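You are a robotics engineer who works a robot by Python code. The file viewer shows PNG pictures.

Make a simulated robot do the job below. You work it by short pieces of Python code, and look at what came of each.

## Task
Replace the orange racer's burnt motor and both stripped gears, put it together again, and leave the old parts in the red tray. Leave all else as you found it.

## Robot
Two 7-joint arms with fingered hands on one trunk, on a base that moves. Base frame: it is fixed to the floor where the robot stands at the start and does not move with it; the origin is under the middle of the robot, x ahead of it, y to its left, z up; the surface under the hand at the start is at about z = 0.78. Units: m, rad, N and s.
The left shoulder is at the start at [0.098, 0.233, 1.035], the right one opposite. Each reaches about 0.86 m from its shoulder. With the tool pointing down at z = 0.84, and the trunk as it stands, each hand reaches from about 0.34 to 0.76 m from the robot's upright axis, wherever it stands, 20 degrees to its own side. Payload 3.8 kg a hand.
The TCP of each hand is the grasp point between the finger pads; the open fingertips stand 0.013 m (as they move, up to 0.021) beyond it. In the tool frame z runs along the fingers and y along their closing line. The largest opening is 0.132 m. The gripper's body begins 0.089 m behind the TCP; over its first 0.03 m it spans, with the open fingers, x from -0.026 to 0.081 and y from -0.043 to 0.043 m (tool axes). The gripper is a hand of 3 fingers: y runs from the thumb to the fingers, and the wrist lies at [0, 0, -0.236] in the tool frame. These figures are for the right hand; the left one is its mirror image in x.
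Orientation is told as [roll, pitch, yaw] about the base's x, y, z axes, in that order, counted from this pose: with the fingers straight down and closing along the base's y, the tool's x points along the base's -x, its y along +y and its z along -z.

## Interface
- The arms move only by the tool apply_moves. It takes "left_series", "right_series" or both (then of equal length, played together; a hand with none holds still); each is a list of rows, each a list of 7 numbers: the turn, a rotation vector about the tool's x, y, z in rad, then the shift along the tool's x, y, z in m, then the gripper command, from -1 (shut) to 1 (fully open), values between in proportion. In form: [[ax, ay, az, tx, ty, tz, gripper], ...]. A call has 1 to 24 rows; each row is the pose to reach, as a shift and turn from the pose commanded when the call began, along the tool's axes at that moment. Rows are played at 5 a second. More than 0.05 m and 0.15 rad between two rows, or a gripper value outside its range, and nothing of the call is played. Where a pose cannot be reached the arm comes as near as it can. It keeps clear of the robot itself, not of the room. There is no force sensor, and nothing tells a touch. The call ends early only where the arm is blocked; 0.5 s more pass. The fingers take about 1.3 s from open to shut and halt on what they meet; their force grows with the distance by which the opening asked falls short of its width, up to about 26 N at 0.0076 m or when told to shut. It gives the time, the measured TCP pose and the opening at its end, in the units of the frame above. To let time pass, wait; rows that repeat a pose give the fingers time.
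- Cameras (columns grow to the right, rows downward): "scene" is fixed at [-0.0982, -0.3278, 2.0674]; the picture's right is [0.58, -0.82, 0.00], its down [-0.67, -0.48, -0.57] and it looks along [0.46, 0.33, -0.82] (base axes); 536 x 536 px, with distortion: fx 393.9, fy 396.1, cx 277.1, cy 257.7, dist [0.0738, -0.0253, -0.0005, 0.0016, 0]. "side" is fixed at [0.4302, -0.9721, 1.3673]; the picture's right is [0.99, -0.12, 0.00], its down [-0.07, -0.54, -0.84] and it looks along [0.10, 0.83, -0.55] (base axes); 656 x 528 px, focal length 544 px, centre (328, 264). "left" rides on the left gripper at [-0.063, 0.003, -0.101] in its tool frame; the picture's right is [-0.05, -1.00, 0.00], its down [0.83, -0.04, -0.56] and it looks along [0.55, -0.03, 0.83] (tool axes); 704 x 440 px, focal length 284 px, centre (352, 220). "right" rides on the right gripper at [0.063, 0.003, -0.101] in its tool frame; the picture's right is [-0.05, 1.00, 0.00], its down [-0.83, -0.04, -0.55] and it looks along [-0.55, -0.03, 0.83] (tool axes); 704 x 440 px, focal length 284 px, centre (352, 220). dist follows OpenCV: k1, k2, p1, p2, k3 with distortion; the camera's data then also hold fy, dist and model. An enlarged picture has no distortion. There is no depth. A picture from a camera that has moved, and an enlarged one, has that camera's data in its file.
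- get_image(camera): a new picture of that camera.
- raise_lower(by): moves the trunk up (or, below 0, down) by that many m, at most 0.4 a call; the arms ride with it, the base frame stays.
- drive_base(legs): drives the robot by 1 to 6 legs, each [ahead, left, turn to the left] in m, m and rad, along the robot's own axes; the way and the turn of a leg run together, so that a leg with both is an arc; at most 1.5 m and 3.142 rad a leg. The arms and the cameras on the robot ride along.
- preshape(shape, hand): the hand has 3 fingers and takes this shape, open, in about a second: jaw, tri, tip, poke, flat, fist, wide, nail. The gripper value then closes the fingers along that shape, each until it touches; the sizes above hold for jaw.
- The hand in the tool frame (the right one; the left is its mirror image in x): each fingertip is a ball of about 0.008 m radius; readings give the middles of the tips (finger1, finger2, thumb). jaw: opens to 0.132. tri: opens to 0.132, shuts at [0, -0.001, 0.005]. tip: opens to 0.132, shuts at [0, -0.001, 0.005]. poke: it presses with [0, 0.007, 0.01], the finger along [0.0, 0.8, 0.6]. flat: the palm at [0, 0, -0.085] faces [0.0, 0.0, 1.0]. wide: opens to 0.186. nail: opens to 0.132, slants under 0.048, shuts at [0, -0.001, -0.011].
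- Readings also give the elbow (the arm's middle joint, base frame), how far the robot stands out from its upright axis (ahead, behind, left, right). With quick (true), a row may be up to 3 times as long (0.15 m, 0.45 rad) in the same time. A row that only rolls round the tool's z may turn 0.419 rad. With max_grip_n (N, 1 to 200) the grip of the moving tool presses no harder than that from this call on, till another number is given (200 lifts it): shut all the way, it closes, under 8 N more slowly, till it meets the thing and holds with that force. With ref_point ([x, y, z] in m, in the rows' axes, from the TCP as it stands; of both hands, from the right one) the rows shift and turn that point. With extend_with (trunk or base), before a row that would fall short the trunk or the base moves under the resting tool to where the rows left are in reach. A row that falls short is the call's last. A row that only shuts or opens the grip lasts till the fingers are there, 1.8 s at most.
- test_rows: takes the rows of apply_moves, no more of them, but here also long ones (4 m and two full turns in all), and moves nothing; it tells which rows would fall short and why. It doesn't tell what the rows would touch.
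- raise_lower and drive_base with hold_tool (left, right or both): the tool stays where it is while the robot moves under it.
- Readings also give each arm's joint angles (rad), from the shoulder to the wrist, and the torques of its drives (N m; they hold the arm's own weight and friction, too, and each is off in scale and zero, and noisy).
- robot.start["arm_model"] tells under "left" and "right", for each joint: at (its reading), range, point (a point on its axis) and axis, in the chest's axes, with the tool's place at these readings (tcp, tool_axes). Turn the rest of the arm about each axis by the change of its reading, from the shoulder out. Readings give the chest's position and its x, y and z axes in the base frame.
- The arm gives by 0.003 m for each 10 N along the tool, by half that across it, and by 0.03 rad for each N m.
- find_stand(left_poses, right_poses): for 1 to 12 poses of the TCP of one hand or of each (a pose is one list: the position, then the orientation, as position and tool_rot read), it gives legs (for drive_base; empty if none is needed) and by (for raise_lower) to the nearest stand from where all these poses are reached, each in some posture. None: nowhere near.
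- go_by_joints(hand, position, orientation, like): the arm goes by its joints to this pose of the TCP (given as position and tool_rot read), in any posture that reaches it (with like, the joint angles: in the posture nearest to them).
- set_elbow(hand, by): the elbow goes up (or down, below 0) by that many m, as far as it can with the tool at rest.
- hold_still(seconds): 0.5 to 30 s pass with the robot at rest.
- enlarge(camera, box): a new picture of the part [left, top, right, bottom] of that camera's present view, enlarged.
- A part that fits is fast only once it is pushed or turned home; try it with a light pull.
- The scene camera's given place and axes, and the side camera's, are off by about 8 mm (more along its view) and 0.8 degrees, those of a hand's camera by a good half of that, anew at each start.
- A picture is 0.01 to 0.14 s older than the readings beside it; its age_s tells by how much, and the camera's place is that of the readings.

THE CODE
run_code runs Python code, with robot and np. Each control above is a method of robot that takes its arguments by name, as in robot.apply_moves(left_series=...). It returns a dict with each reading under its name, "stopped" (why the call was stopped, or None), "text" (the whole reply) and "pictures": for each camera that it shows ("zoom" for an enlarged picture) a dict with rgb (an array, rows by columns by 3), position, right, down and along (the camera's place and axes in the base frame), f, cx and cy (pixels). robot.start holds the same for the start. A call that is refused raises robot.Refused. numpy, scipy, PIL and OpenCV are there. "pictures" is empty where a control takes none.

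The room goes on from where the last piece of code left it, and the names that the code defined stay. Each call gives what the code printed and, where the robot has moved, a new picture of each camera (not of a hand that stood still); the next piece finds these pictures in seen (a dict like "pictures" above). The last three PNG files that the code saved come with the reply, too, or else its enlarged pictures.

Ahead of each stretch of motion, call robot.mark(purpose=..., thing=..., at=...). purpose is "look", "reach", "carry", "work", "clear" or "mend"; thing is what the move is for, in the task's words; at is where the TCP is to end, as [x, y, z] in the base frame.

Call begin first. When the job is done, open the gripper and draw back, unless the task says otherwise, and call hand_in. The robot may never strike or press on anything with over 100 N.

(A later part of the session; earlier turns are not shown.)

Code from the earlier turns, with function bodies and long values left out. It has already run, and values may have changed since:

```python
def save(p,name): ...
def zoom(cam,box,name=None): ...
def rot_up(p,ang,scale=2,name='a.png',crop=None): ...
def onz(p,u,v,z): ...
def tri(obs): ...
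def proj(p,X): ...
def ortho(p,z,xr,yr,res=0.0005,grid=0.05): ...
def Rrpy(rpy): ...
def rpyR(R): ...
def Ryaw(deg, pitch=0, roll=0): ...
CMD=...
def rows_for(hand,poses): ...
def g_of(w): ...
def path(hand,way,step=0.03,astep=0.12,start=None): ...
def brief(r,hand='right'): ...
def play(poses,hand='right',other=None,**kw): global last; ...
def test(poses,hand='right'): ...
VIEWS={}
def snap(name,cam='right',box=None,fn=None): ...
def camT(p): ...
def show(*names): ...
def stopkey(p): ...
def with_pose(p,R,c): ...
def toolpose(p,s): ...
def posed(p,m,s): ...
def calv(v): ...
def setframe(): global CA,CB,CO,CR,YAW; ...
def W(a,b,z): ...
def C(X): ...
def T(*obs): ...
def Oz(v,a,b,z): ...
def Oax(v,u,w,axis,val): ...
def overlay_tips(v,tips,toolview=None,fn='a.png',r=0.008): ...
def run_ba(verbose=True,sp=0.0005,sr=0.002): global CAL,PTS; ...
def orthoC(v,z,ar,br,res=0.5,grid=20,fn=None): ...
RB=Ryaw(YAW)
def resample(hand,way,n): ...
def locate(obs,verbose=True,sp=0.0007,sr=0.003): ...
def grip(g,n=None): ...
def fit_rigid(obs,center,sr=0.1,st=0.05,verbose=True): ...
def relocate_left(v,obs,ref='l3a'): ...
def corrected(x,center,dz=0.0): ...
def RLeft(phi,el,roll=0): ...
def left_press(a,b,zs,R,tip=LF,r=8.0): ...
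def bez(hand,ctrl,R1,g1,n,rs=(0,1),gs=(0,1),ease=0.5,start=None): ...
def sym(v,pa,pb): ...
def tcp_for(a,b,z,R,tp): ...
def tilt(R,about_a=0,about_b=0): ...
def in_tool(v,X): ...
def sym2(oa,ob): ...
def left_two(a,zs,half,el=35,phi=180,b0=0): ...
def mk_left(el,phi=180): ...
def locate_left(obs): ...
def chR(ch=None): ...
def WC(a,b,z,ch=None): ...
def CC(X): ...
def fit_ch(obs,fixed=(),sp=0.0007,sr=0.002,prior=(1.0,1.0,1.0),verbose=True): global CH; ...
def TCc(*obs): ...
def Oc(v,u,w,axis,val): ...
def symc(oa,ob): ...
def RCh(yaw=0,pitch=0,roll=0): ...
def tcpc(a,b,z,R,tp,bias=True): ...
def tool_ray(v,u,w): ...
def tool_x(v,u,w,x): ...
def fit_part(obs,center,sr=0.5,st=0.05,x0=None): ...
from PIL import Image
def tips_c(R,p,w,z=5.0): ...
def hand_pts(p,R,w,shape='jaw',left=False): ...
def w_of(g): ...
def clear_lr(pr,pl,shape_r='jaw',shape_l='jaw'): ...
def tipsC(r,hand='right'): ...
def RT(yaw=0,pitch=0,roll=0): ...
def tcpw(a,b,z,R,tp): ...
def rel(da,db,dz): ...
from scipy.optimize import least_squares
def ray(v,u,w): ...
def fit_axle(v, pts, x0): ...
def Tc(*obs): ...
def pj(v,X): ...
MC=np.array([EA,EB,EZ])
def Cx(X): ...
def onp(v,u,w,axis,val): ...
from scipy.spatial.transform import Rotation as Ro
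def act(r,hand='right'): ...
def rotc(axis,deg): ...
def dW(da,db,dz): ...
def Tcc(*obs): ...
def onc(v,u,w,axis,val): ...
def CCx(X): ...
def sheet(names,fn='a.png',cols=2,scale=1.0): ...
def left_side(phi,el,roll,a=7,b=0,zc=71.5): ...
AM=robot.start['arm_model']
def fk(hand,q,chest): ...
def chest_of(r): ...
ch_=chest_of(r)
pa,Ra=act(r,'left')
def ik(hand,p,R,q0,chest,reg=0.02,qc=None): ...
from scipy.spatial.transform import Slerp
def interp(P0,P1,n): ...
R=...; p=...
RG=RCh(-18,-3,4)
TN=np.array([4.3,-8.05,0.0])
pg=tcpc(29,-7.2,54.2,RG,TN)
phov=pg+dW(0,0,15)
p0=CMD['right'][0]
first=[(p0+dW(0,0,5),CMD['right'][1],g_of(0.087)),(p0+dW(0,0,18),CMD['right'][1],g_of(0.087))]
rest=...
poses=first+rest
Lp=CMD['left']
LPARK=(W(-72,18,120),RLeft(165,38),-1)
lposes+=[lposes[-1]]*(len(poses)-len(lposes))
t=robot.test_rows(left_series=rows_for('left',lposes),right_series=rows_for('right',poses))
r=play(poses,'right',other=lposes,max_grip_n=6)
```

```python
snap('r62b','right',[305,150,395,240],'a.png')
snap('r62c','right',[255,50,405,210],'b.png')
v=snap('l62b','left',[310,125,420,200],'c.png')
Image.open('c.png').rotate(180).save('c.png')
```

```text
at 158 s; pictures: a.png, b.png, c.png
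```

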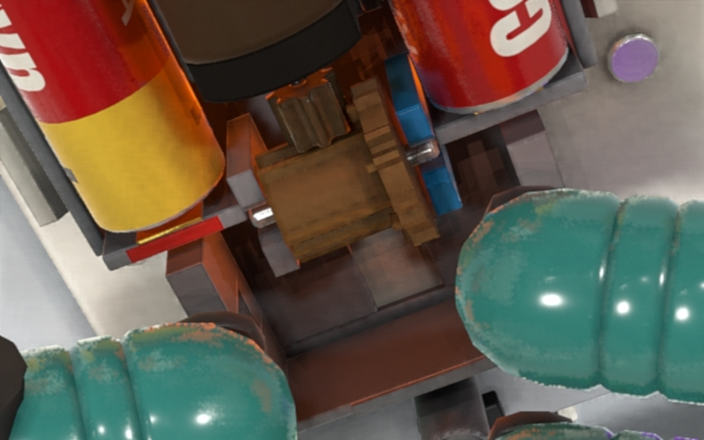

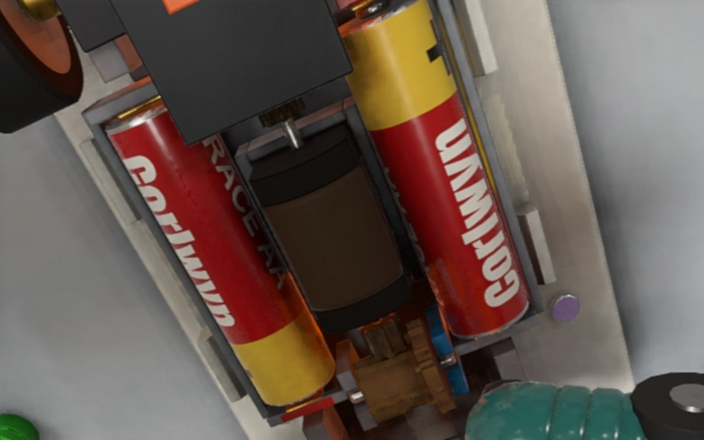

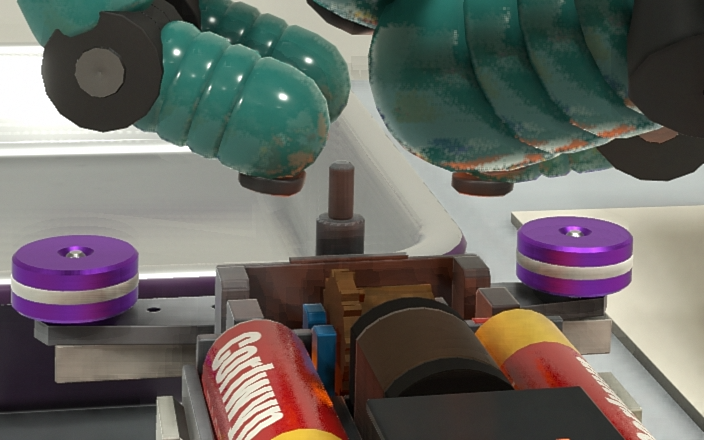

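```python
def unrot(u,v): return 703-u,439-v
def refit(v,obs,key=None):
    """refit small rotation+shift of a single view to chassis points; store as new view dict"""
    p=dict(calv(VIEWS[v]))
    def mk(x):
        Rm=Ro.from_rotvec(x[:3]).as_matrix(); q=dict(p)
        for k in ('right','down','along'): q[k]=Rm@np.array(p[k])
        q['position']=np.array(p['position'])+x[3:]; return q
    def f(x):
        q=mk(x); out=[]
        for X,u,w in obs:
            d=WC(*X)-q['position']; z=d@q['along']
            out+=[q['cx']+q['f']*(d@q['right'])/z-u,q['cy']+q['f']*(d@q['down'])/z-w]
        return np.r_[np.array(out)/2,x[:3]/0.01,x[3:]/0.003]
    s=least_squares(f,np.zeros(6)); print('refit res',np.round(s.fun[:-6]*2,1),np.round(s.x*1000,1)); return mk(s.x)
q=refit('l62b',[((66.2,40,53),*unrot(75,253)),((66.2,-40,53),*unrot(575,230)),((61,0,66.8),*unrot(341,163)),((53.3,19.8,53.5),*unrot(217,266)),((53.3,-19.8,53.5),*unrot(487,254))])
for nm,u,v,a in [('f1 nail bottom inner',300,193,24.5),('f1 nail bottom outer',243,188,26),('thumb nail inner',455,193,26),('thumb nail bottom',485,197,25.5),('crown top',343,270,29),('crown back',326,285,29),('small top',400,286,29),('small end',432,290,29),('blue top',320,330,24),('motor top',405,298,13.5)]:
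    print(nm,onc(q,*unrot(u,v),0,a))
for nm,u,v in [('pinR',252,217),('pinL',438,148)]: print(nm,onc('r62b',u,v,2,52))
```

```text
refit res [ 0.7  1.5 -3.3  0.9 -3.   1.7 -1.6 -2.3  7.2 -1.8] [12.1 -4.4 -2.1  0.9  2.6 -2.6]
f1 nail bottom inner [24.5 13.  72.2]
f1 nail bottom outer [26.  20.2 72.7]
thumb nail inner [26.  -8.2 71. ]
thumb nail bottom [ 25.5 -12.2  70.4]
crown top [29.   6.2 60.3]
crown back [29.   8.4 58.3]
small top [29.  -1.7 57.7]
small end [29.  -6.2 56.9]
blue top [24. 10. 54.]
motor top [13.5  1.3 61.3]
pinR [29.1 -9.9 52. ]
pinL [29.2  9.6 52. ]
at 158 s; pictures: none, as the robot has not moved
```

```python
p0=CMD['right'][0]; g=CMD['right'][2]
poses=[(p0+dW(0,0,-d),RG,g) for d in (6,12,15.5,17.2)]
r=play(poses,'right'); brief(r); print(r['right_fingertips'],tipsC(r))
snap('r63','right',[300,170,410,270],'a.png')
snap('s63','side',[318,245,382,297],'b.png')
v=snap('l63','left',[310,125,420,200],'c.png'); Image.open('c.png').rotate(180).save('c.png')
```

```text
t 161.4 right pos [ 0.563  -0.1612  0.8335] err mm [-0.7 -0.4  1.2] rot err mrad [ 2.  1. -2.] w 0.0125 stopped None
t 161.4 right pos [ 0.563  -0.1612  0.8335] err mm [-0.7 -0.4  1.2] rot err mrad [ 2.  1. -2.] w 0.0125 stopped None
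[[0.0125, 0.014, -0.0104], [-0.0119, 0.0153, -0.0098], [-0.0007, -0.0167, -0.012]] [array([27. , 15. , 64.7]), array([50.6,  8.6, 64.8]), array([ 29.9, -18.3,  64.1])]
at 162 s; pictures: scene, right, side, a.png, b.png, c.png
```

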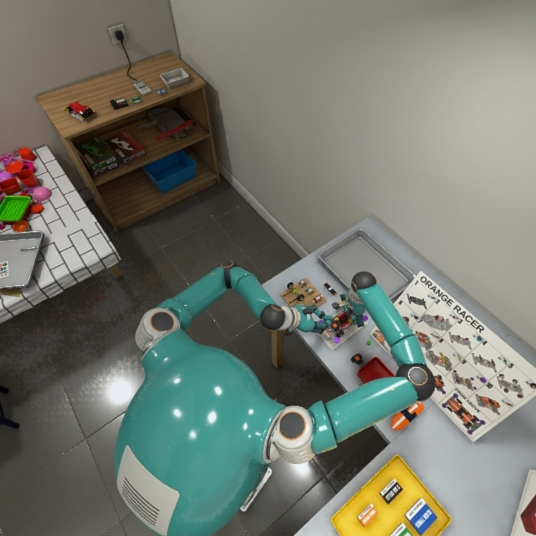

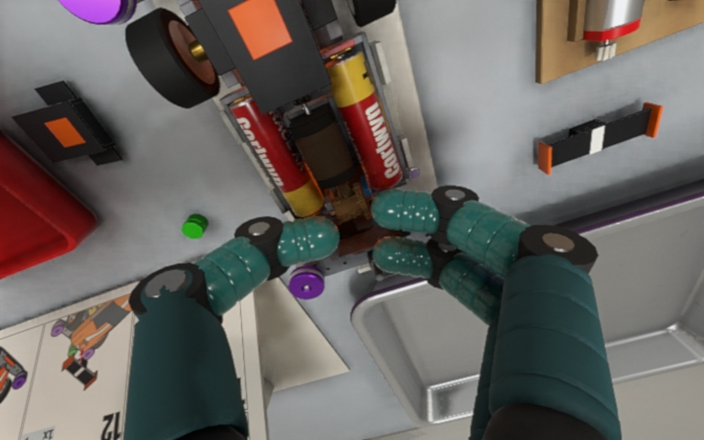

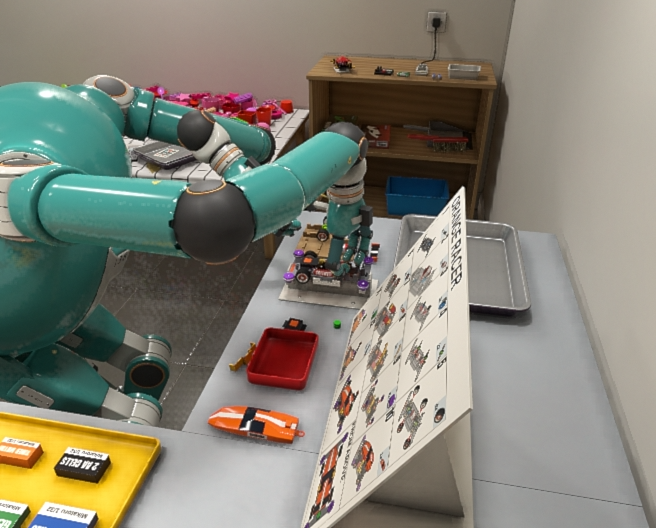

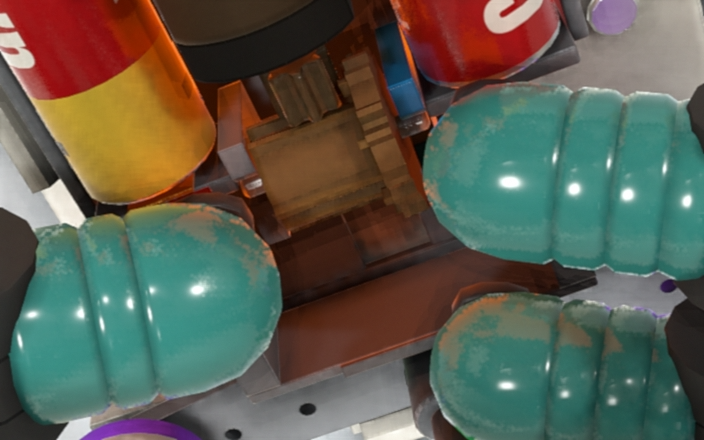

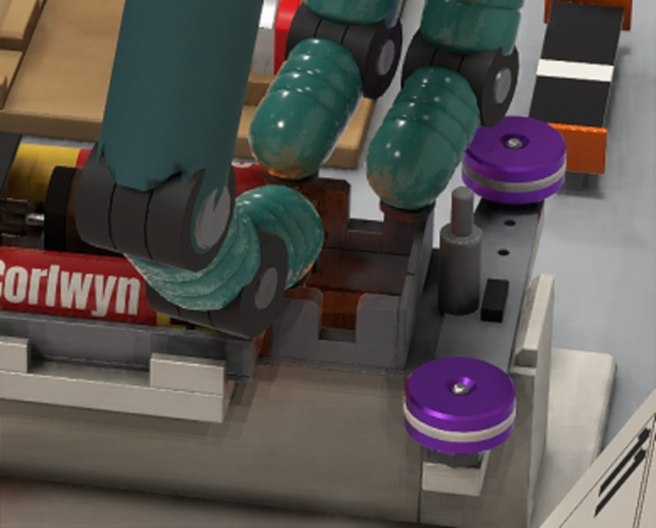

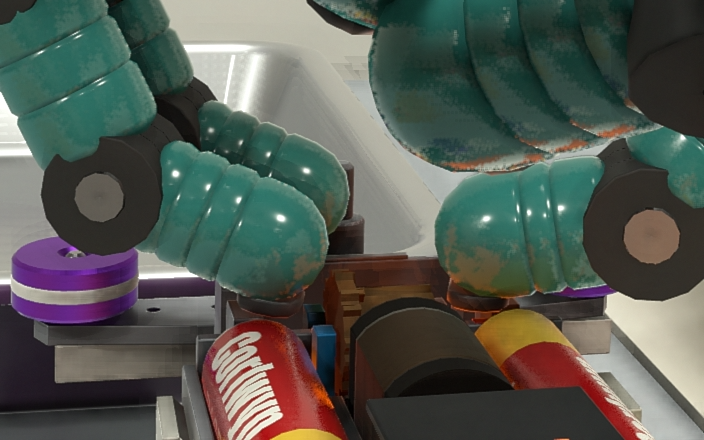

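```python
p0=CMD['right'][0]
r=play([(p0+dW(0,0,-0.5),RG,g_of(0.003)),(p0+dW(0,0,-0.5),RG,g_of(0.003))],'right',max_grip_n=6); brief(r); print(r['right_fingertips'],tipsC(r))
snap('r64','right',[300,170,410,270],'a.png')
snap('s64','side',[318,245,382,297],'b.png')
v=snap('l64','left',[310,125,420,200],'c.png'); Image.open('c.png').rotate(180).save('c.png')
```

```text
t 165.6 right pos [ 0.5634 -0.1608  0.8318] err mm [-0.3  0.   0. ] rot err mrad [ 2.  1. -2.] w 0.0091 stopped None
t 165.6 right pos [ 0.5634 -0.1608  0.8318] err mm [-0.3  0.   0. ] rot err mrad [ 2.  1. -2.] w 0.0091 stopped None
[[0.0118, 0.012, -0.0109], [-0.0119, 0.01, -0.0133], [0.0003, -0.0126, -0.013]] [array([27.3, 13.3, 63.3]), array([49. ,  3.8, 66.2]), array([ 30.4, -13.7,  63.7])]
at 166 s; pictures: scene, right, side, a.png, b.png, c.png
```

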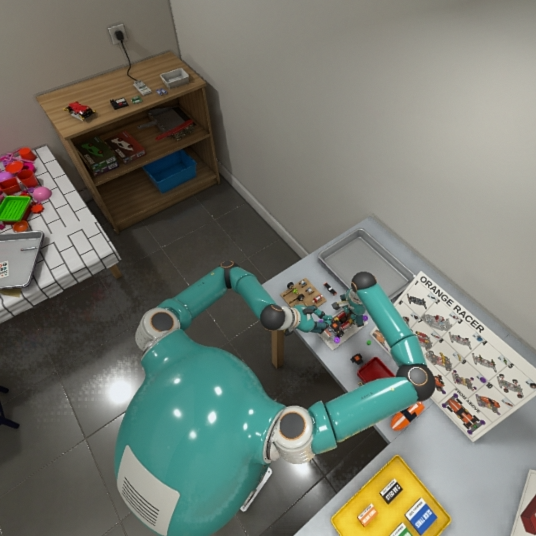

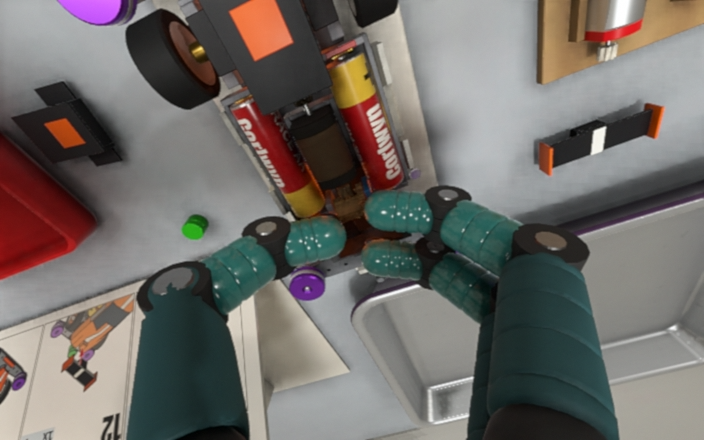

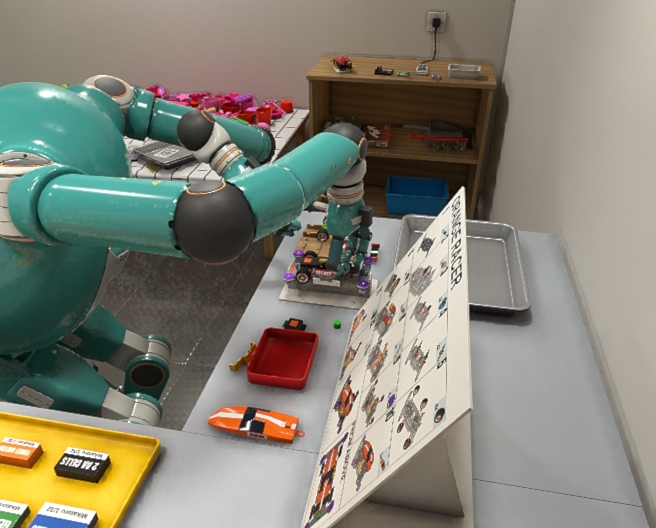

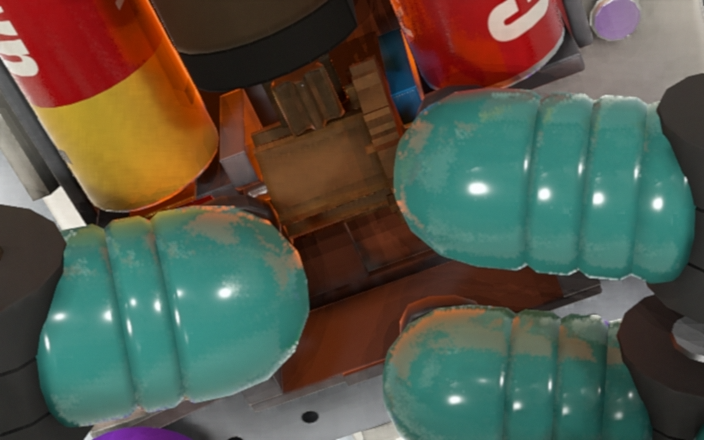

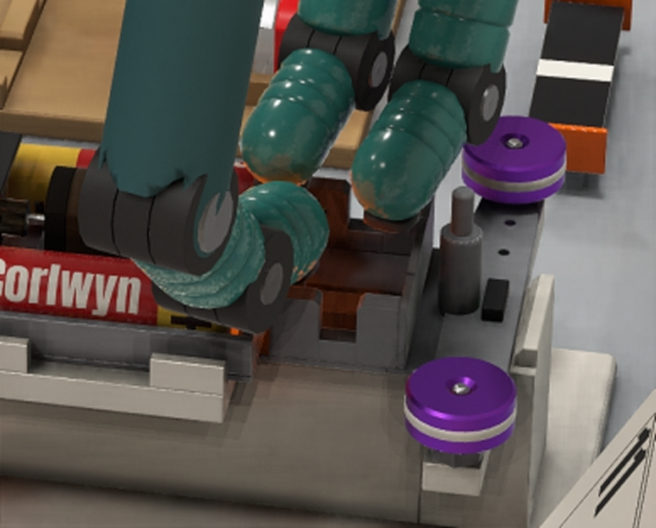

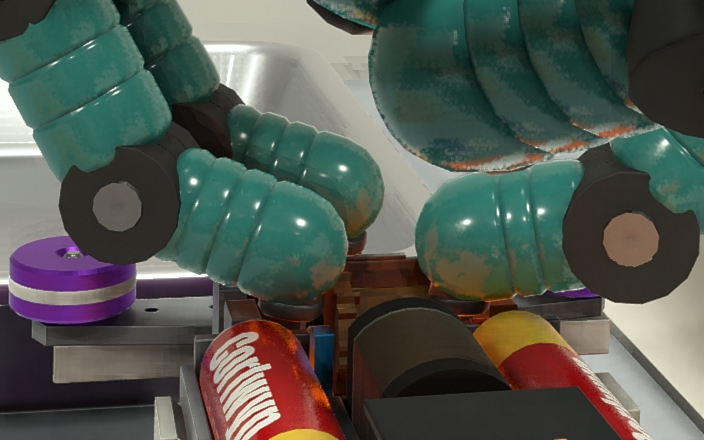

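```python
GEAR_R_POSE=[CMD['right'][0].copy(),RG.copy()]
p0=CMD['right'][0]; g=CMD['right'][2]
robot.mark(purpose='carry',thing='stripped rear gear to the red tray',at=[float(x) for x in W(-30,-205,12)])
r=play([(p0+dW(0,0,d),RG,g) for d in (2,5,9,14)],'right'); brief(r); print(r['right_fingertips'],tipsC(r))
snap('r65','right',[300,170,410,270],'a.png')
snap('s65','side',[318,245,382,297],'b.png')
v=snap('l65','left',[310,125,420,200],'c.png'); Image.open('c.png').rotate(180).save('c.png')
```

```text
t 167.9 right pos [ 0.564  -0.1598  0.846 ] err mm [0.3 1.  0.2] rot err mrad [ 2.  1. -2.] w 0.0065 stopped None
t 167.9 right pos [ 0.564  -0.1598  0.846 ] err mm [0.3 1.  0.2] rot err mrad [ 2.  1. -2.] w 0.0065 stopped None
[[0.0118, 0.012, -0.0109], [-0.0119, 0.01, -0.0133], [-0.0002, -0.0131, -0.012]] [array([27.6, 14.5, 77.5]), array([49.3,  5. , 80.4]), array([ 31.1, -13.2,  76.9])]
at 169 s; pictures: scene, right, side, a.png, b.png, c.png
```

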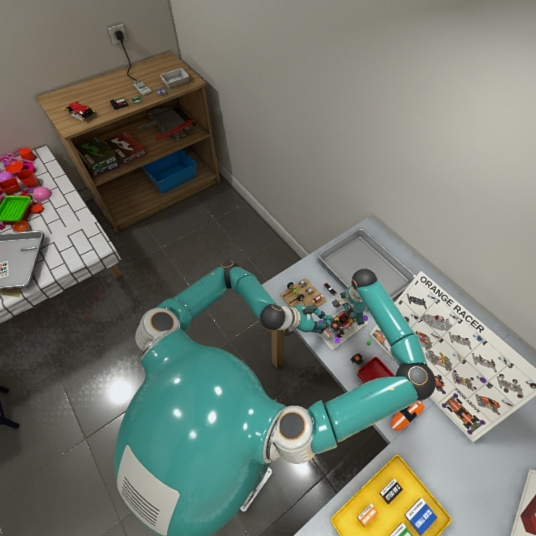

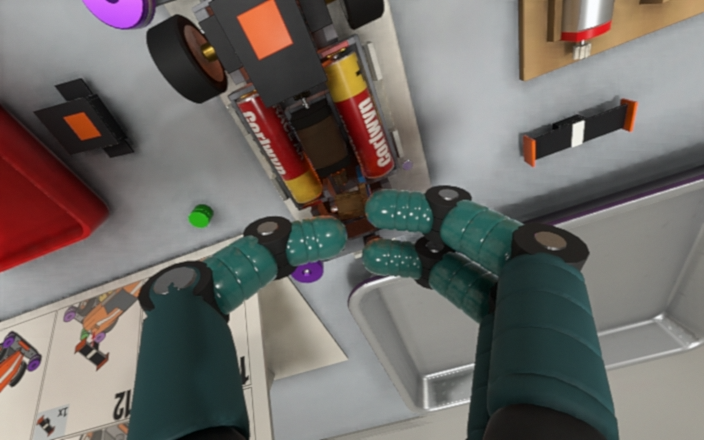

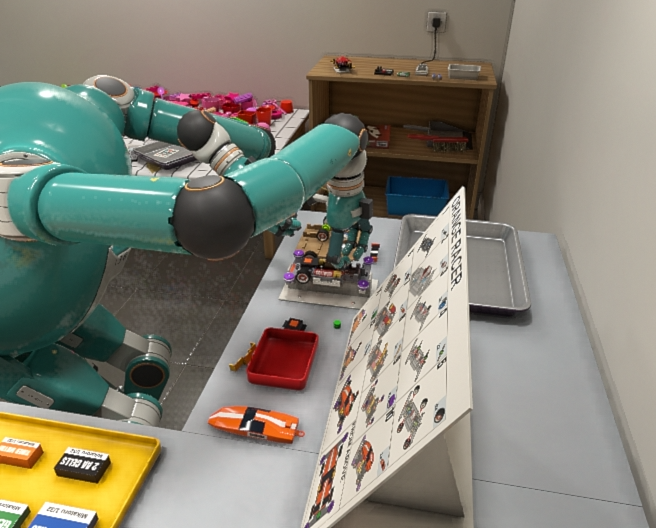

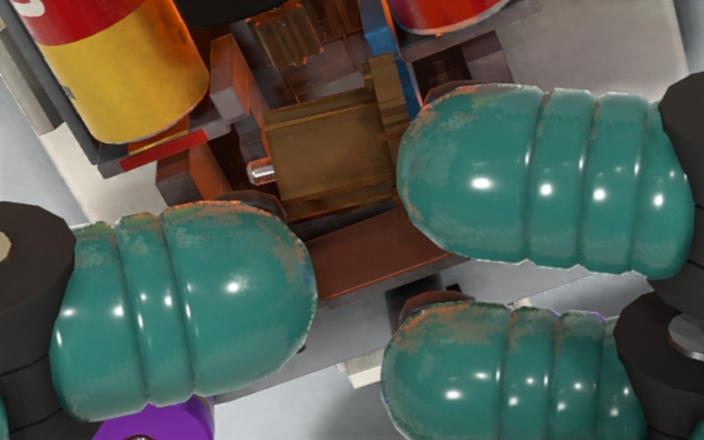

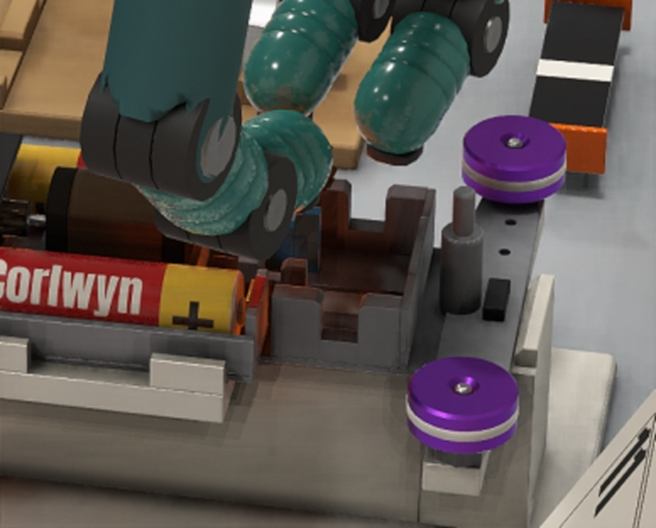

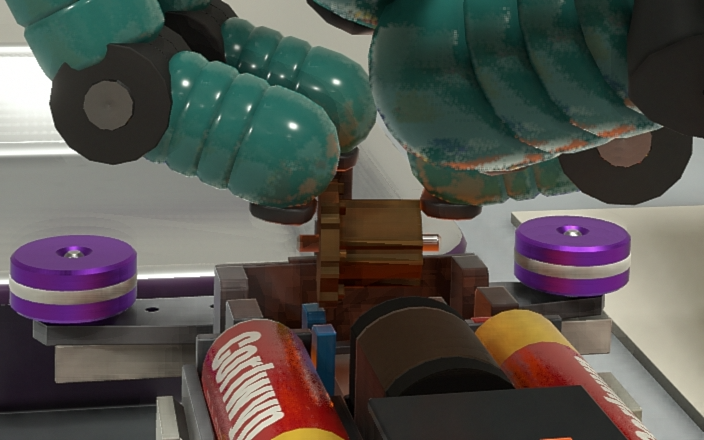

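```python
p0=CMD['right'][0]; g=CMD['right'][2]
RGT=RT(-12,0,2)
ptray=W(-12,-213,16.5)
poses=bez('right',[p0+dW(0,-5,35),W(10,-120,125),W(-12,-213,95),ptray],RGT,g,20,rs=(0.2,0.8))
pL,RLS=left_side(70,32,-90,a=6,b=0.5,zc=73)
Lhov=pL+dW(0,2,12)
lposes=[CMD['left']]*2+bez('left',[W(-60,45,130),W(-10,45,125),Lhov+dW(0,3,12),Lhov],RLS,-1,18,rs=(0.0,0.85),ease=0.4)
for q,l in zip(poses,lposes): print(np.round(C(q[0])),np.round(C(l[0])),clear_lr(q,l,'nail')[0],round((hand_pts(l[0],l[1],0,'jaw',True)[0][:,2]-hand_pts(l[0],l[1],0,'jaw',True)[1]).min()))
t=robot.test_rows(left_series=rows_for('left',lposes),right_series=rows_for('right',poses)); print(t['text'][:500])
rr=np.array(rows_for('left',lposes)); print(np.round(np.linalg.norm(np.diff(rr[:,:3],axis=0),axis=1),2))
```

```text
[34. -3. 73.] [-72.  18. 120.] 30.3 98
[33. -9. 80.] [-72.  18. 120.] 35.2 98
[ 31. -18.  86.] [-70.  21. 121.] 36.6 100
[ 29. -30.  91.] [-67.  25. 122.] 37.1 102
[ 26. -43.  96.] [-63.  29. 124.] 39.2 104
[ 23. -58.  99.] [-58.  32. 124.] 44.1 106
[ 20. -73. 101.] [-52.  34. 124.] 54.2 107
[ 16. -89. 102.] [-46.  35. 124.] 63.0 108
[  12. -106.  102.] [-39.  35. 123.] 69.3 107
[   9. -122.  100.] [-32.  34. 121.] 77.9 104
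[   5. -139.   97.] [-25.  32. 119.] 88.2 102
[   1. -154.   92.] [-19.  30. 116.] 99.3 99
[  -2. -169.   85.] [-13.  26. 114.] 109.6 96
[  -5. -182.   77.] [ -8.  23. 110.] 118.2 92
[  -8. -194.   67.] [ -4.  19. 107.] 124.8 89
[  -9. -202.   56.] [ -0.  15. 103.] 129.5 82
[ -11. -208.   45.] [  2.  11. 100.] 132.0 74
[ -12. -211.   34.] [ 4.  8. 96.] 132.8 70
[ -12. -213.   24.] [ 6.  5. 92.] 132.3 66
[ -12. -213.   16.] [ 6.  3. 89.] 131.8 62
every row is in reach
left fingertips at the last pose, as now bent (base frame): [[0.525, -0.147, 0.871], [0.544, -0.162, 0.869], [0.537, -0.151, 0.865]]
right fingertips at the last pose, as now bent (base frame): [[0.451, -0.334, 0.809], [0.471, -0.348, 0.809], [0.449, -0.362, 0.809]]
[0.   0.09 0.09 0.09 0.09 0.09 0.09 0.09 0.09 0.09 0.09 0.09 0.09 0.09 0.09 0.09 0.03 0.   0.  ]
at 171 s; pictures: scene, side
```

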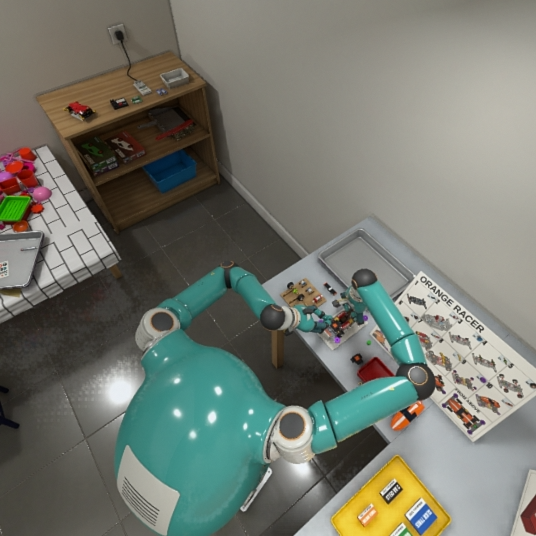

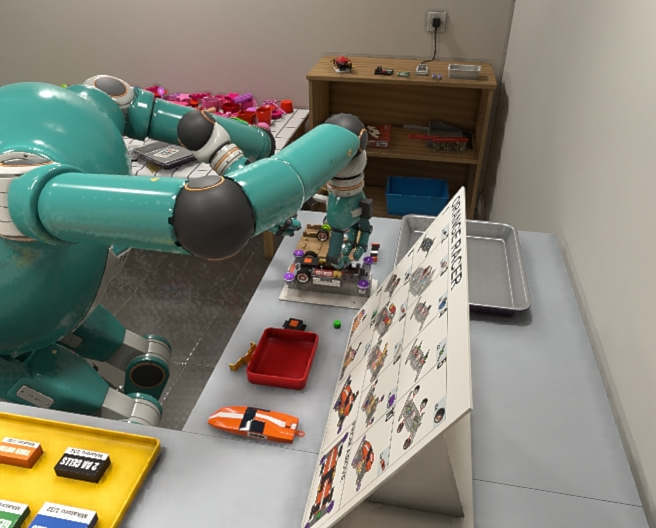

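```python
r=play(poses,'right',other=lposes); brief(r); brief(r,'left'); print(r['right_fingertips'],r['left_fingertips'],tipsC(r,'left'),r['left_joint angles'])
snap('r66','right',[250,130,460,300],'a.png')
snap('s66','side',[290,225,385,300],'b.png')
snap('l66','left',[230,110,480,310],'c.png')
```

```text
t 177.3 right pos [ 0.4562 -0.3512  0.7972] err mm [ 0.9 -1.   0.7] rot err mrad [ 1. -1. -1.] w 0.0065 stopped None
t 177.3 right pos [ 0.4562 -0.3512  0.7972] err mm [ 0.9 -1.   0.7] rot err mrad [ 1. -1. -1.] w 0.0065 stopped None
t 177.3 left pos [ 0.5378 -0.1499  0.8691] err mm [ 0.3 -0.2  0.3] rot err mrad [-3. -1.  3.] w 0.0 stopped None
[[0.0118, 0.012, -0.0109], [-0.0119, 0.01, -0.0133], [-0.0002, -0.0131, -0.012]] [[-0.0118, 0.0037, 0.004], [0.0118, 0.0026, 0.0052], [-0.0003, -0.0029, 0.0028]] [array([-5.3,  1.1, 90.1]), array([16.7, -7.5, 88.6]), array([ 7.1,  1.3, 85.2])] [1.85, 0.213, -0.483, 0.661, -1.405, 1.721, 1.724]
at 178 s; pictures: scene, right, left, side, a.png, b.png, c.png
```

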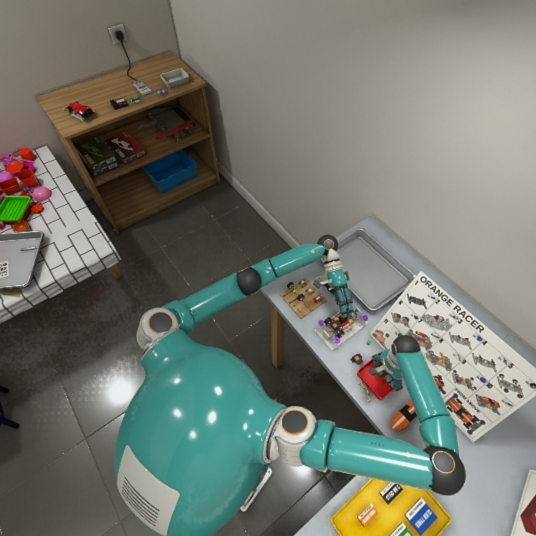

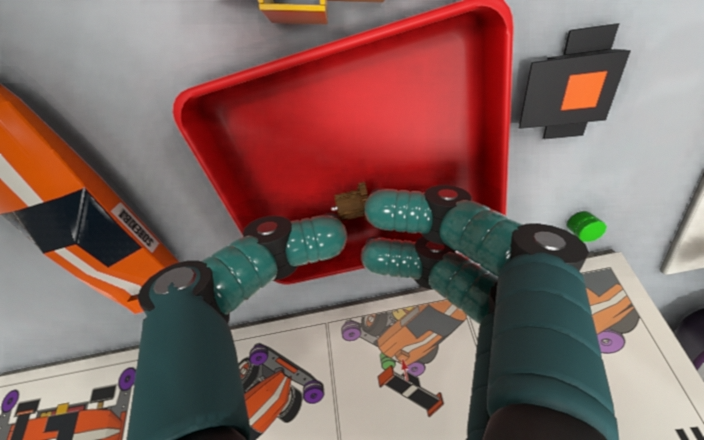

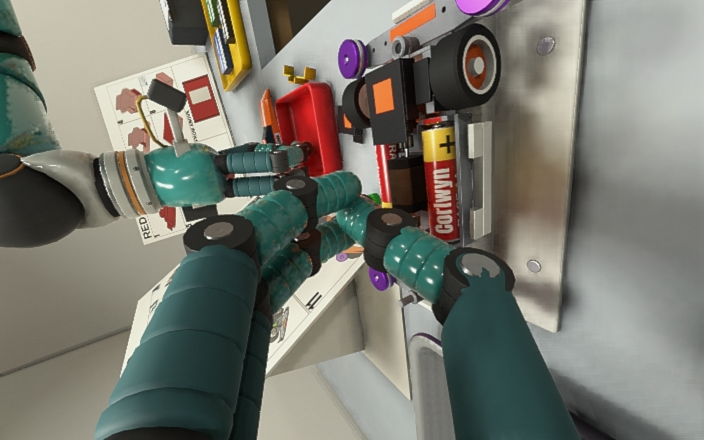

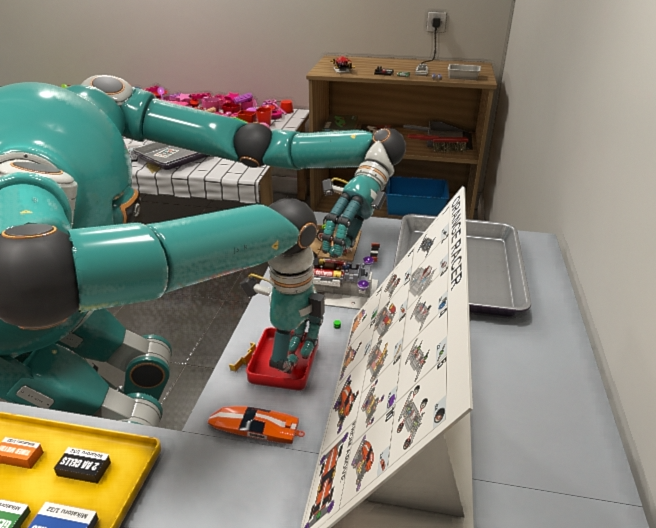

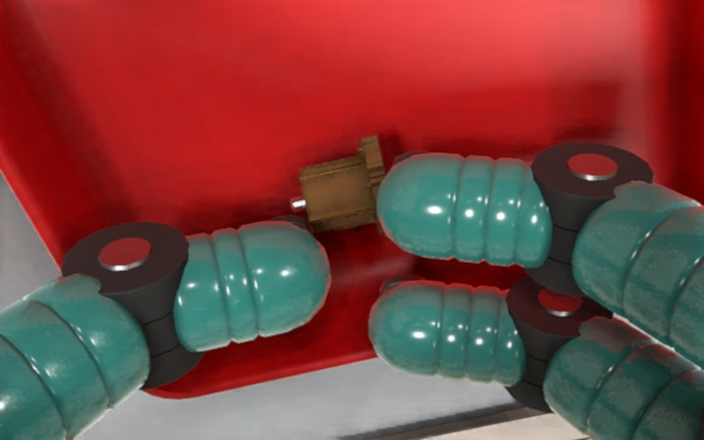

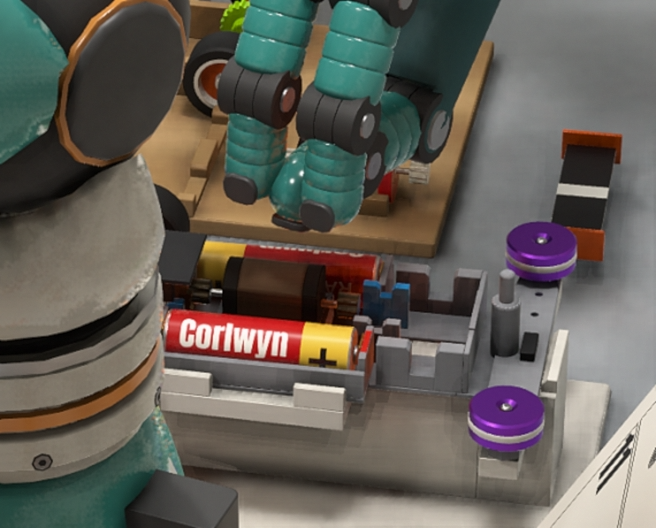

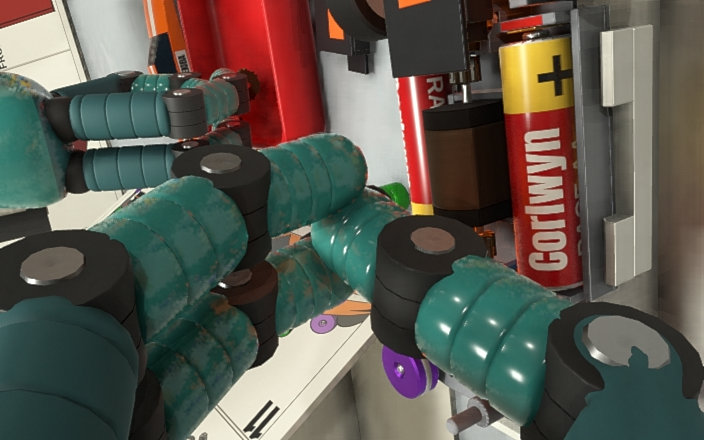

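```python
Lside=[pL+dW(0,0,-2),RLS,-1]
for pitch in (0,-3,-6):
    R=RCh(0,pitch,1.5)
    print(pitch,[clear_lr([tcpc(-35,0,z,R,[0,0,0]),R,g_of(0.026)],Lside,'nail') for z in (56,75,95)])
RCF=RCh(0,-2,1.5)
COVF=tcpc(-35,0.3,55.8,RCF,[0,0,0])
phov=COVF+dW(-1,0,14)
p0=CMD['right'][0]; R0=CMD['right'][1]
first=[(p0+dW(0,0,-1),R0,g_of(0.003)),(p0+dW(0,0,-1),R0,g_of(0.016)),(p0+dW(0,0,6),R0,g_of(0.018))]
rest=bez('right',[p0+dW(0,0,85),W(-45,-110,135),W(-48,-5,125),phov],RCF,g_of(0.027),16,rs=(0.15,0.8),gs=(0.3,0.7),start=first[-1])
poses=first+rest
Lp=CMD['left'][0]
LPRESS=pL+dW(0,0,-8)
lposes=[(Lp+(pL-Lp)*t,RLS,-1) for t in (0.3,0.6,0.85,1.0)]+[(pL+dW(0,0,-d),RLS,-1) for d in (2,4,6,8)]
lposes+=[lposes[-1]]*(len(poses)-len(lposes))
print([(tuple(np.round(C(q[0])).astype(int).tolist()),clear_lr(q,Lside,'nail')[0].item()) for q in poses])
t=robot.test_rows(left_series=rows_for('left',lposes),right_series=rows_for('right',poses)); print(t['text'][:300])
print(r['left_joint torques'])
```

```text
0 [(np.float64(3.6), array([-24.,  33., 148.]), array([  3.,  29., 141.])), (np.float64(7.7), array([-24.,  48., 147.]), array([  7.,  40., 145.])), (np.float64(4.8), array([-24.,  21., 106.]), array([ -4.,   9., 112.]))]
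-3 [(np.float64(8.4), array([-29.,  33., 149.]), array([  3.,  29., 141.])), (np.float64(8.7), array([-25.,  21.,  87.]), array([-7.,  2., 91.])), (np.float64(5.2), array([-25.,  21., 107.]), array([ -4.,   9., 112.]))]
-6 [(np.float64(13.0), array([-33.,  40., 139.]), array([  3.,  29., 141.])), (np.float64(9.0), array([-25.,  21.,  87.]), array([-7.,  2., 91.])), (np.float64(5.5), array([-25.,  21., 107.]), array([ -4.,   9., 112.]))]
[((-12, -213, 16), 128.3), ((-12, -213, 16), 124.4), ((-12, -213, 22), 123.4), ((-12, -212, 33), 122.9), ((-13, -209, 46), 121.2), ((-15, -203, 60), 118.1), ((-18, -192, 74), 113.1), ((-22, -178, 87), 103.3), ((-26, -160, 97), 90.5), ((-30, -140, 106), 76.0), ((-33, -119, 111), 60.8), ((-37, -98, 114), 43.1), ((-39, -76, 115), 27.4), ((-41, -56, 113), 14.0), ((-42, -37, 108), 7.5), ((-42, -20, 101), 7.1), ((-41, -8, 90), 6.2), ((-39, -2, 79), 8.9), ((-37, 1, 69), 10.5)]
every row is in reach
left fingertips at the last pose, as now bent (base frame): [[0.524, -0.149, 0.851], [0.543, -0.164, 0.849], [0.537, -0.153, 0.845]]
right fingertips at the last pose, as now bent (base frame): [[0.487, -0.124, 0.861], [0.509, -0.133, 0.863], [0.491, -0.151, 0.862]]
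[16.42, 6.63, 2.23, 4.01, 0.63, -0.22, 0.04]
at 180 s; pictures: scene, side
```

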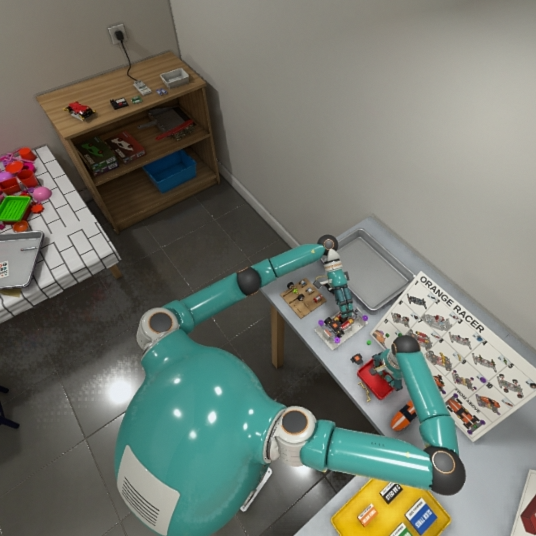

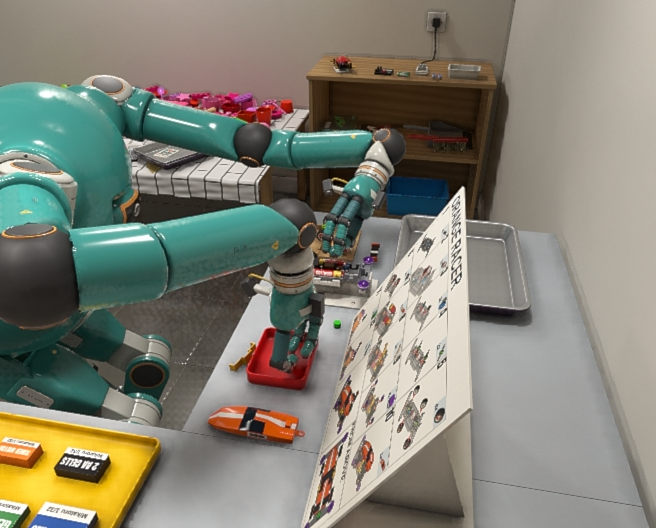

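```python
pL=pL+dW(2,0,0); Lside=[pL+dW(0,0,-2),RLS,-1]
RCF=RCh(0,-4,1.5)
COVF=tcpc(-35,0.3,56.0,RCF,[0,0,0])
phov=COVF+dW(-2,0,13)
rest=bez('right',[p0+dW(0,0,85),W(-58,-110,130),W(-60,-5,115),phov],RCF,g_of(0.027),16,rs=(0.15,0.8),gs=(0.3,0.7),start=first[-1])
poses=first+rest
lposes=[(Lp+(pL-Lp)*t,RLS,-1) for t in (0.3,0.6,0.85,1.0)]+[(pL+dW(0,0,-d),RLS,-1) for d in (2,4,6,8)]
lposes+=[lposes[-1]]*(len(poses)-len(lposes))
print([clear_lr(q,Lside,'nail')[0].item() for q in poses])
robot.mark(purpose='reach',thing='front gear cover of the orange racer',at=[float(x) for x in COVF])
tq0=np.array(r['left_joint torques'])
r=play(poses,'right',other=lposes); brief(r); brief(r,'left'); print(r['right_fingertips'],tipsC(r),tipsC(r,'left'),r['left_joint torques'])
def force(r,tq0,hand='left'):
    q=np.array(r[hand+'_joint angles']); ch=chest_of(r); p0_,_,_=fk(hand,q,ch)
    J=np.array([(fk(hand,q+np.eye(7)[i]*1e-4,ch)[0]-p0_)/1e-4 for i in range(7)])
    return np.round(MC@np.linalg.lstsq(J,np.array(r[hand+'_joint torques'])-tq0,rcond=None)[0],1)
print(force(r,tq0))
snap('r67','right',[250,120,460,300],'a.png')
snap('s67','side',[280,235,360,300],'b.png')
v=snap('l67','left',[310,40,510,260],'c.png'); Image.open('c.png').rotate(-90,expand=True).save('c.png')
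```

```text
[128.7, 124.8, 123.8, 123.2, 121.7, 118.5, 113.5, 105.4, 94.7, 80.8, 65.2, 49.3, 32.8, 16.1, 1.9, -6.6, -7.5, -7.3, -8.8]
t 184.7 right pos [ 0.4944 -0.1391  0.8501] err mm [-0.2 -0.6  1.6] rot err mrad [  67.  -16. -505.] w 0.0257 stopped None
t 184.7 right pos [ 0.4944 -0.1391  0.8501] err mm [-0.2 -0.6  1.6] rot err mrad [  67.  -16. -505.] w 0.0257 stopped None
t 184.7 left pos [ 0.5386 -0.1525  0.8511] err mm [-0.2 -0.2  2.3] rot err mrad [-299. -326. -268.] w 0.0 stopped None
[[0.0121, 0.0211, -0.009], [-0.0121, 0.0221, -0.01], [0.0002, -0.0213, -0.0116]] [array([-38.1,  23.5,  80.4]), array([-16.7,  12.5,  82.6]), array([-48.5, -19.4,  79.7])] [array([-4.1, -1. , 73.4]), array([ 18. , -10.2,  71.3]), array([ 8.7, -2.1, 70.7])] [14.52, 3.2, 0.85, 2.76, 0.08, 0.57, 0.01]
[-2.9 -4.  -4.9]
at 185 s; pictures: scene, right, left, side, a.png, b.png, c.png
```

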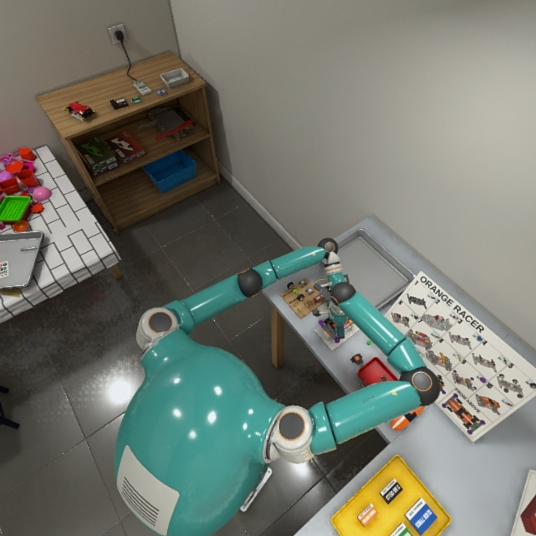

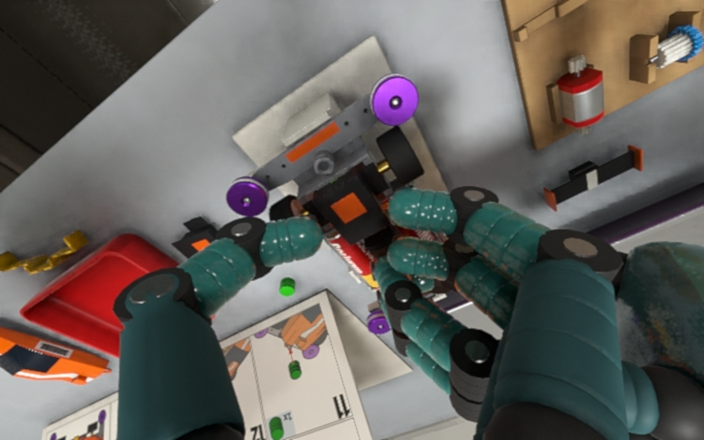

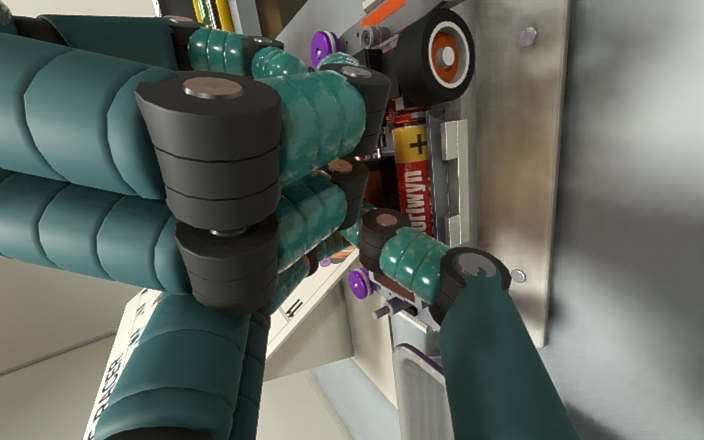

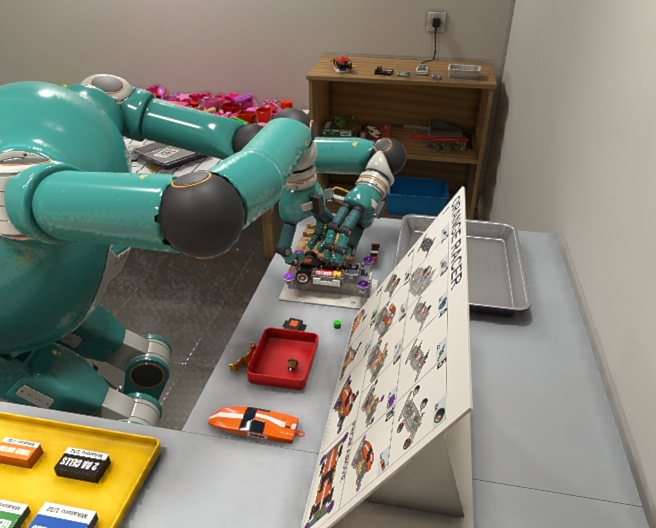

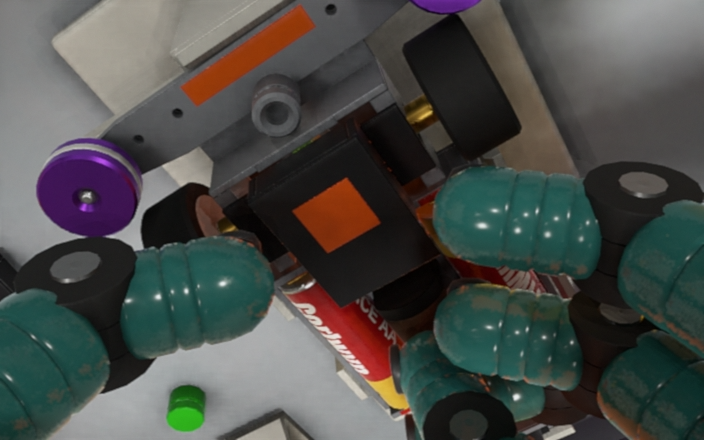

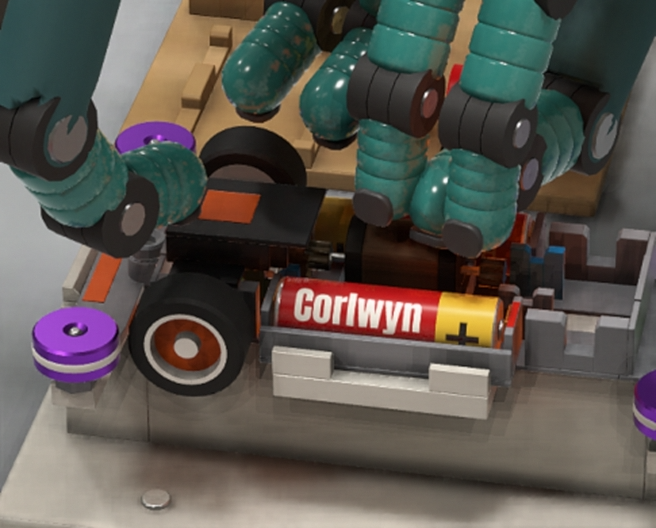

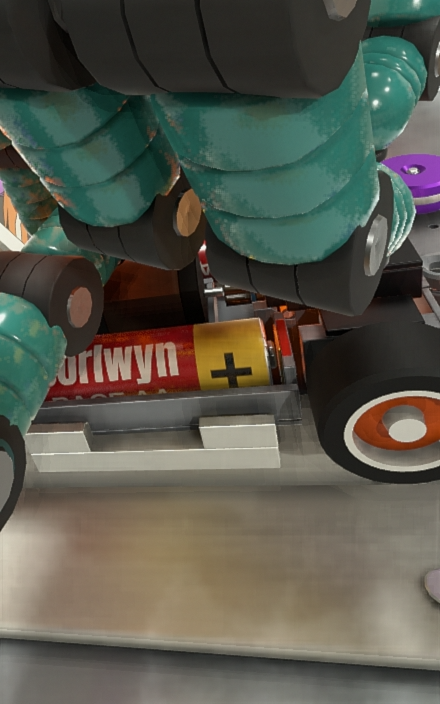

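```python
import types,builtins
used={}
for n,fn in list(globals().items()):
    if isinstance(fn,types.FunctionType) and fn.__globals__ is globals():
        def names(co):
            s=set(co.co_names)
            for c_ in co.co_consts:
                if isinstance(c_,types.CodeType): s|=names(c_)
            return s
        for k in names(fn.__code__):
            if k in globals() and not isinstance(globals()[k],(types.FunctionType,types.ModuleType,type)): used.setdefault(k,[]).append(n)
print(used)
R0=np.diag([-1.,1.,-1.])
brief(r); brief(r,'left')
print(np.round(MC@RCh(0,0,0),3)); print(np.round(MC@RB,3))
print(np.round(MC@CMD['right'][1],3))
pa,Ra=act(r); pl,Rl_=act(r,'left')
print(clear_lr([pa,Ra,g_of(0.026)],[pl,Rl_,-1],'nail'))
print(r['right_joint torques'])
```

```text
{'robot': ['zoom', 'play', 'test', 'snap'], 'VIEWS': ['ray', 'snap', 'show', 'run_ba', 'calv', 'overlay_tips', 'locate', 'relocate_left', 'in_tool', 'fit_ch', 'tool_ray', 'pj', 'sheet', 'refit'], 'R0': ['Rrpy', 'rpyR', 'RCh'], 'r_': ['rows_for', 'run_ba', 'locate', 'relocate_left', 'bez', 'sym', 'fit_ch', 'ik', 'refit'], 'CMD': ['rows_for', 'path', 'brief', 'play', 'snap', 'resample', 'grip', 'corrected', 'bez'], 'LOG': ['play'], 'last': ['play'], 'OBS': ['run_ba'], 'PTS': ['run_ba', 'setframe', 'locate', 'fit_rigid', 'relocate_left', 'fit_ch'], 'CAL': ['run_ba', 'calv', 'overlay_tips', 'locate', 'relocate_left', 'in_tool', 'fit_ch', 'tool_ray'], 'LEVEL': ['run_ba'], 'x': ['run_ba', 'locate', 'fit_rigid', 'relocate_left', 'sym', 'sym2', 'fit_ch', 'symc', 'fit_part', 'fit_axle', 'ik', 'refit'], 'TOOLOBS': ['run_ba'], 'MOUNT_P': ['posed'], 'MOUNT_R': ['posed'], 'CR': ['setframe', 'W', 'C', 'Oax', 'orthoC', 'locate', 'fit_rigid', 'RLeft', 'tilt', 'left_two', 'mk_left', 'chR', 'fit_ch'], 'CO':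 ['setframe', 'W', 'C', 'Oax', 'orthoC'], 'YAW': ['setframe'], 'CB': ['setframe'], 'CA': ['setframe'], 'Rl': ['mk_left'], 'pl': ['mk_left'], 'CH': ['chR', 'WC', 'CC', 'fit_ch', 'Oc', 'RT', 'CCx'], 'MODEL': ['fit_ch'], 'BIAS': ['tcpc', 'tcpw'], 'p0': ['rel'], 'O0': ['Cx'], 'MC': ['Cx', 'onp', 'force'], 'EZ': ['rotc', 'dW'], 'EB': ['rotc', 'dW'], 'EA': ['rotc', 'dW'], 'AM': ['fk', 'ik']}
t 184.7 right pos [ 0.4944 -0.1391  0.8501] err mm [-0.2 -0.6  1.6] rot err mrad [-6. -5.  5.] w 0.0257 stopped None
t 184.7 left pos [ 0.5386 -0.1525  0.8511] err mm [-0.2 -0.2  2.3] rot err mrad [-7.  0.  4.] w 0.0 stopped None
[[-1.    -0.009  0.   ]
 [-0.009  1.     0.   ]
 [ 0.     0.    -1.   ]]
[[-1.  0.  0.]
 [-0.  1.  0.]
 [ 0.  0. -1.]]
[[-0.874  0.48   0.079]
 [ 0.485  0.872  0.06 ]
 [-0.04   0.091 -0.995]]
(np.float64(-9.2), array([ -6.,  40., 136.]), array([  5.,  29., 137.]))
[8.88, 3.18, 4.46, -1.86, -0.33, -0.04, 0.19]
at 185 s; pictures: none, as the robot has not moved
```

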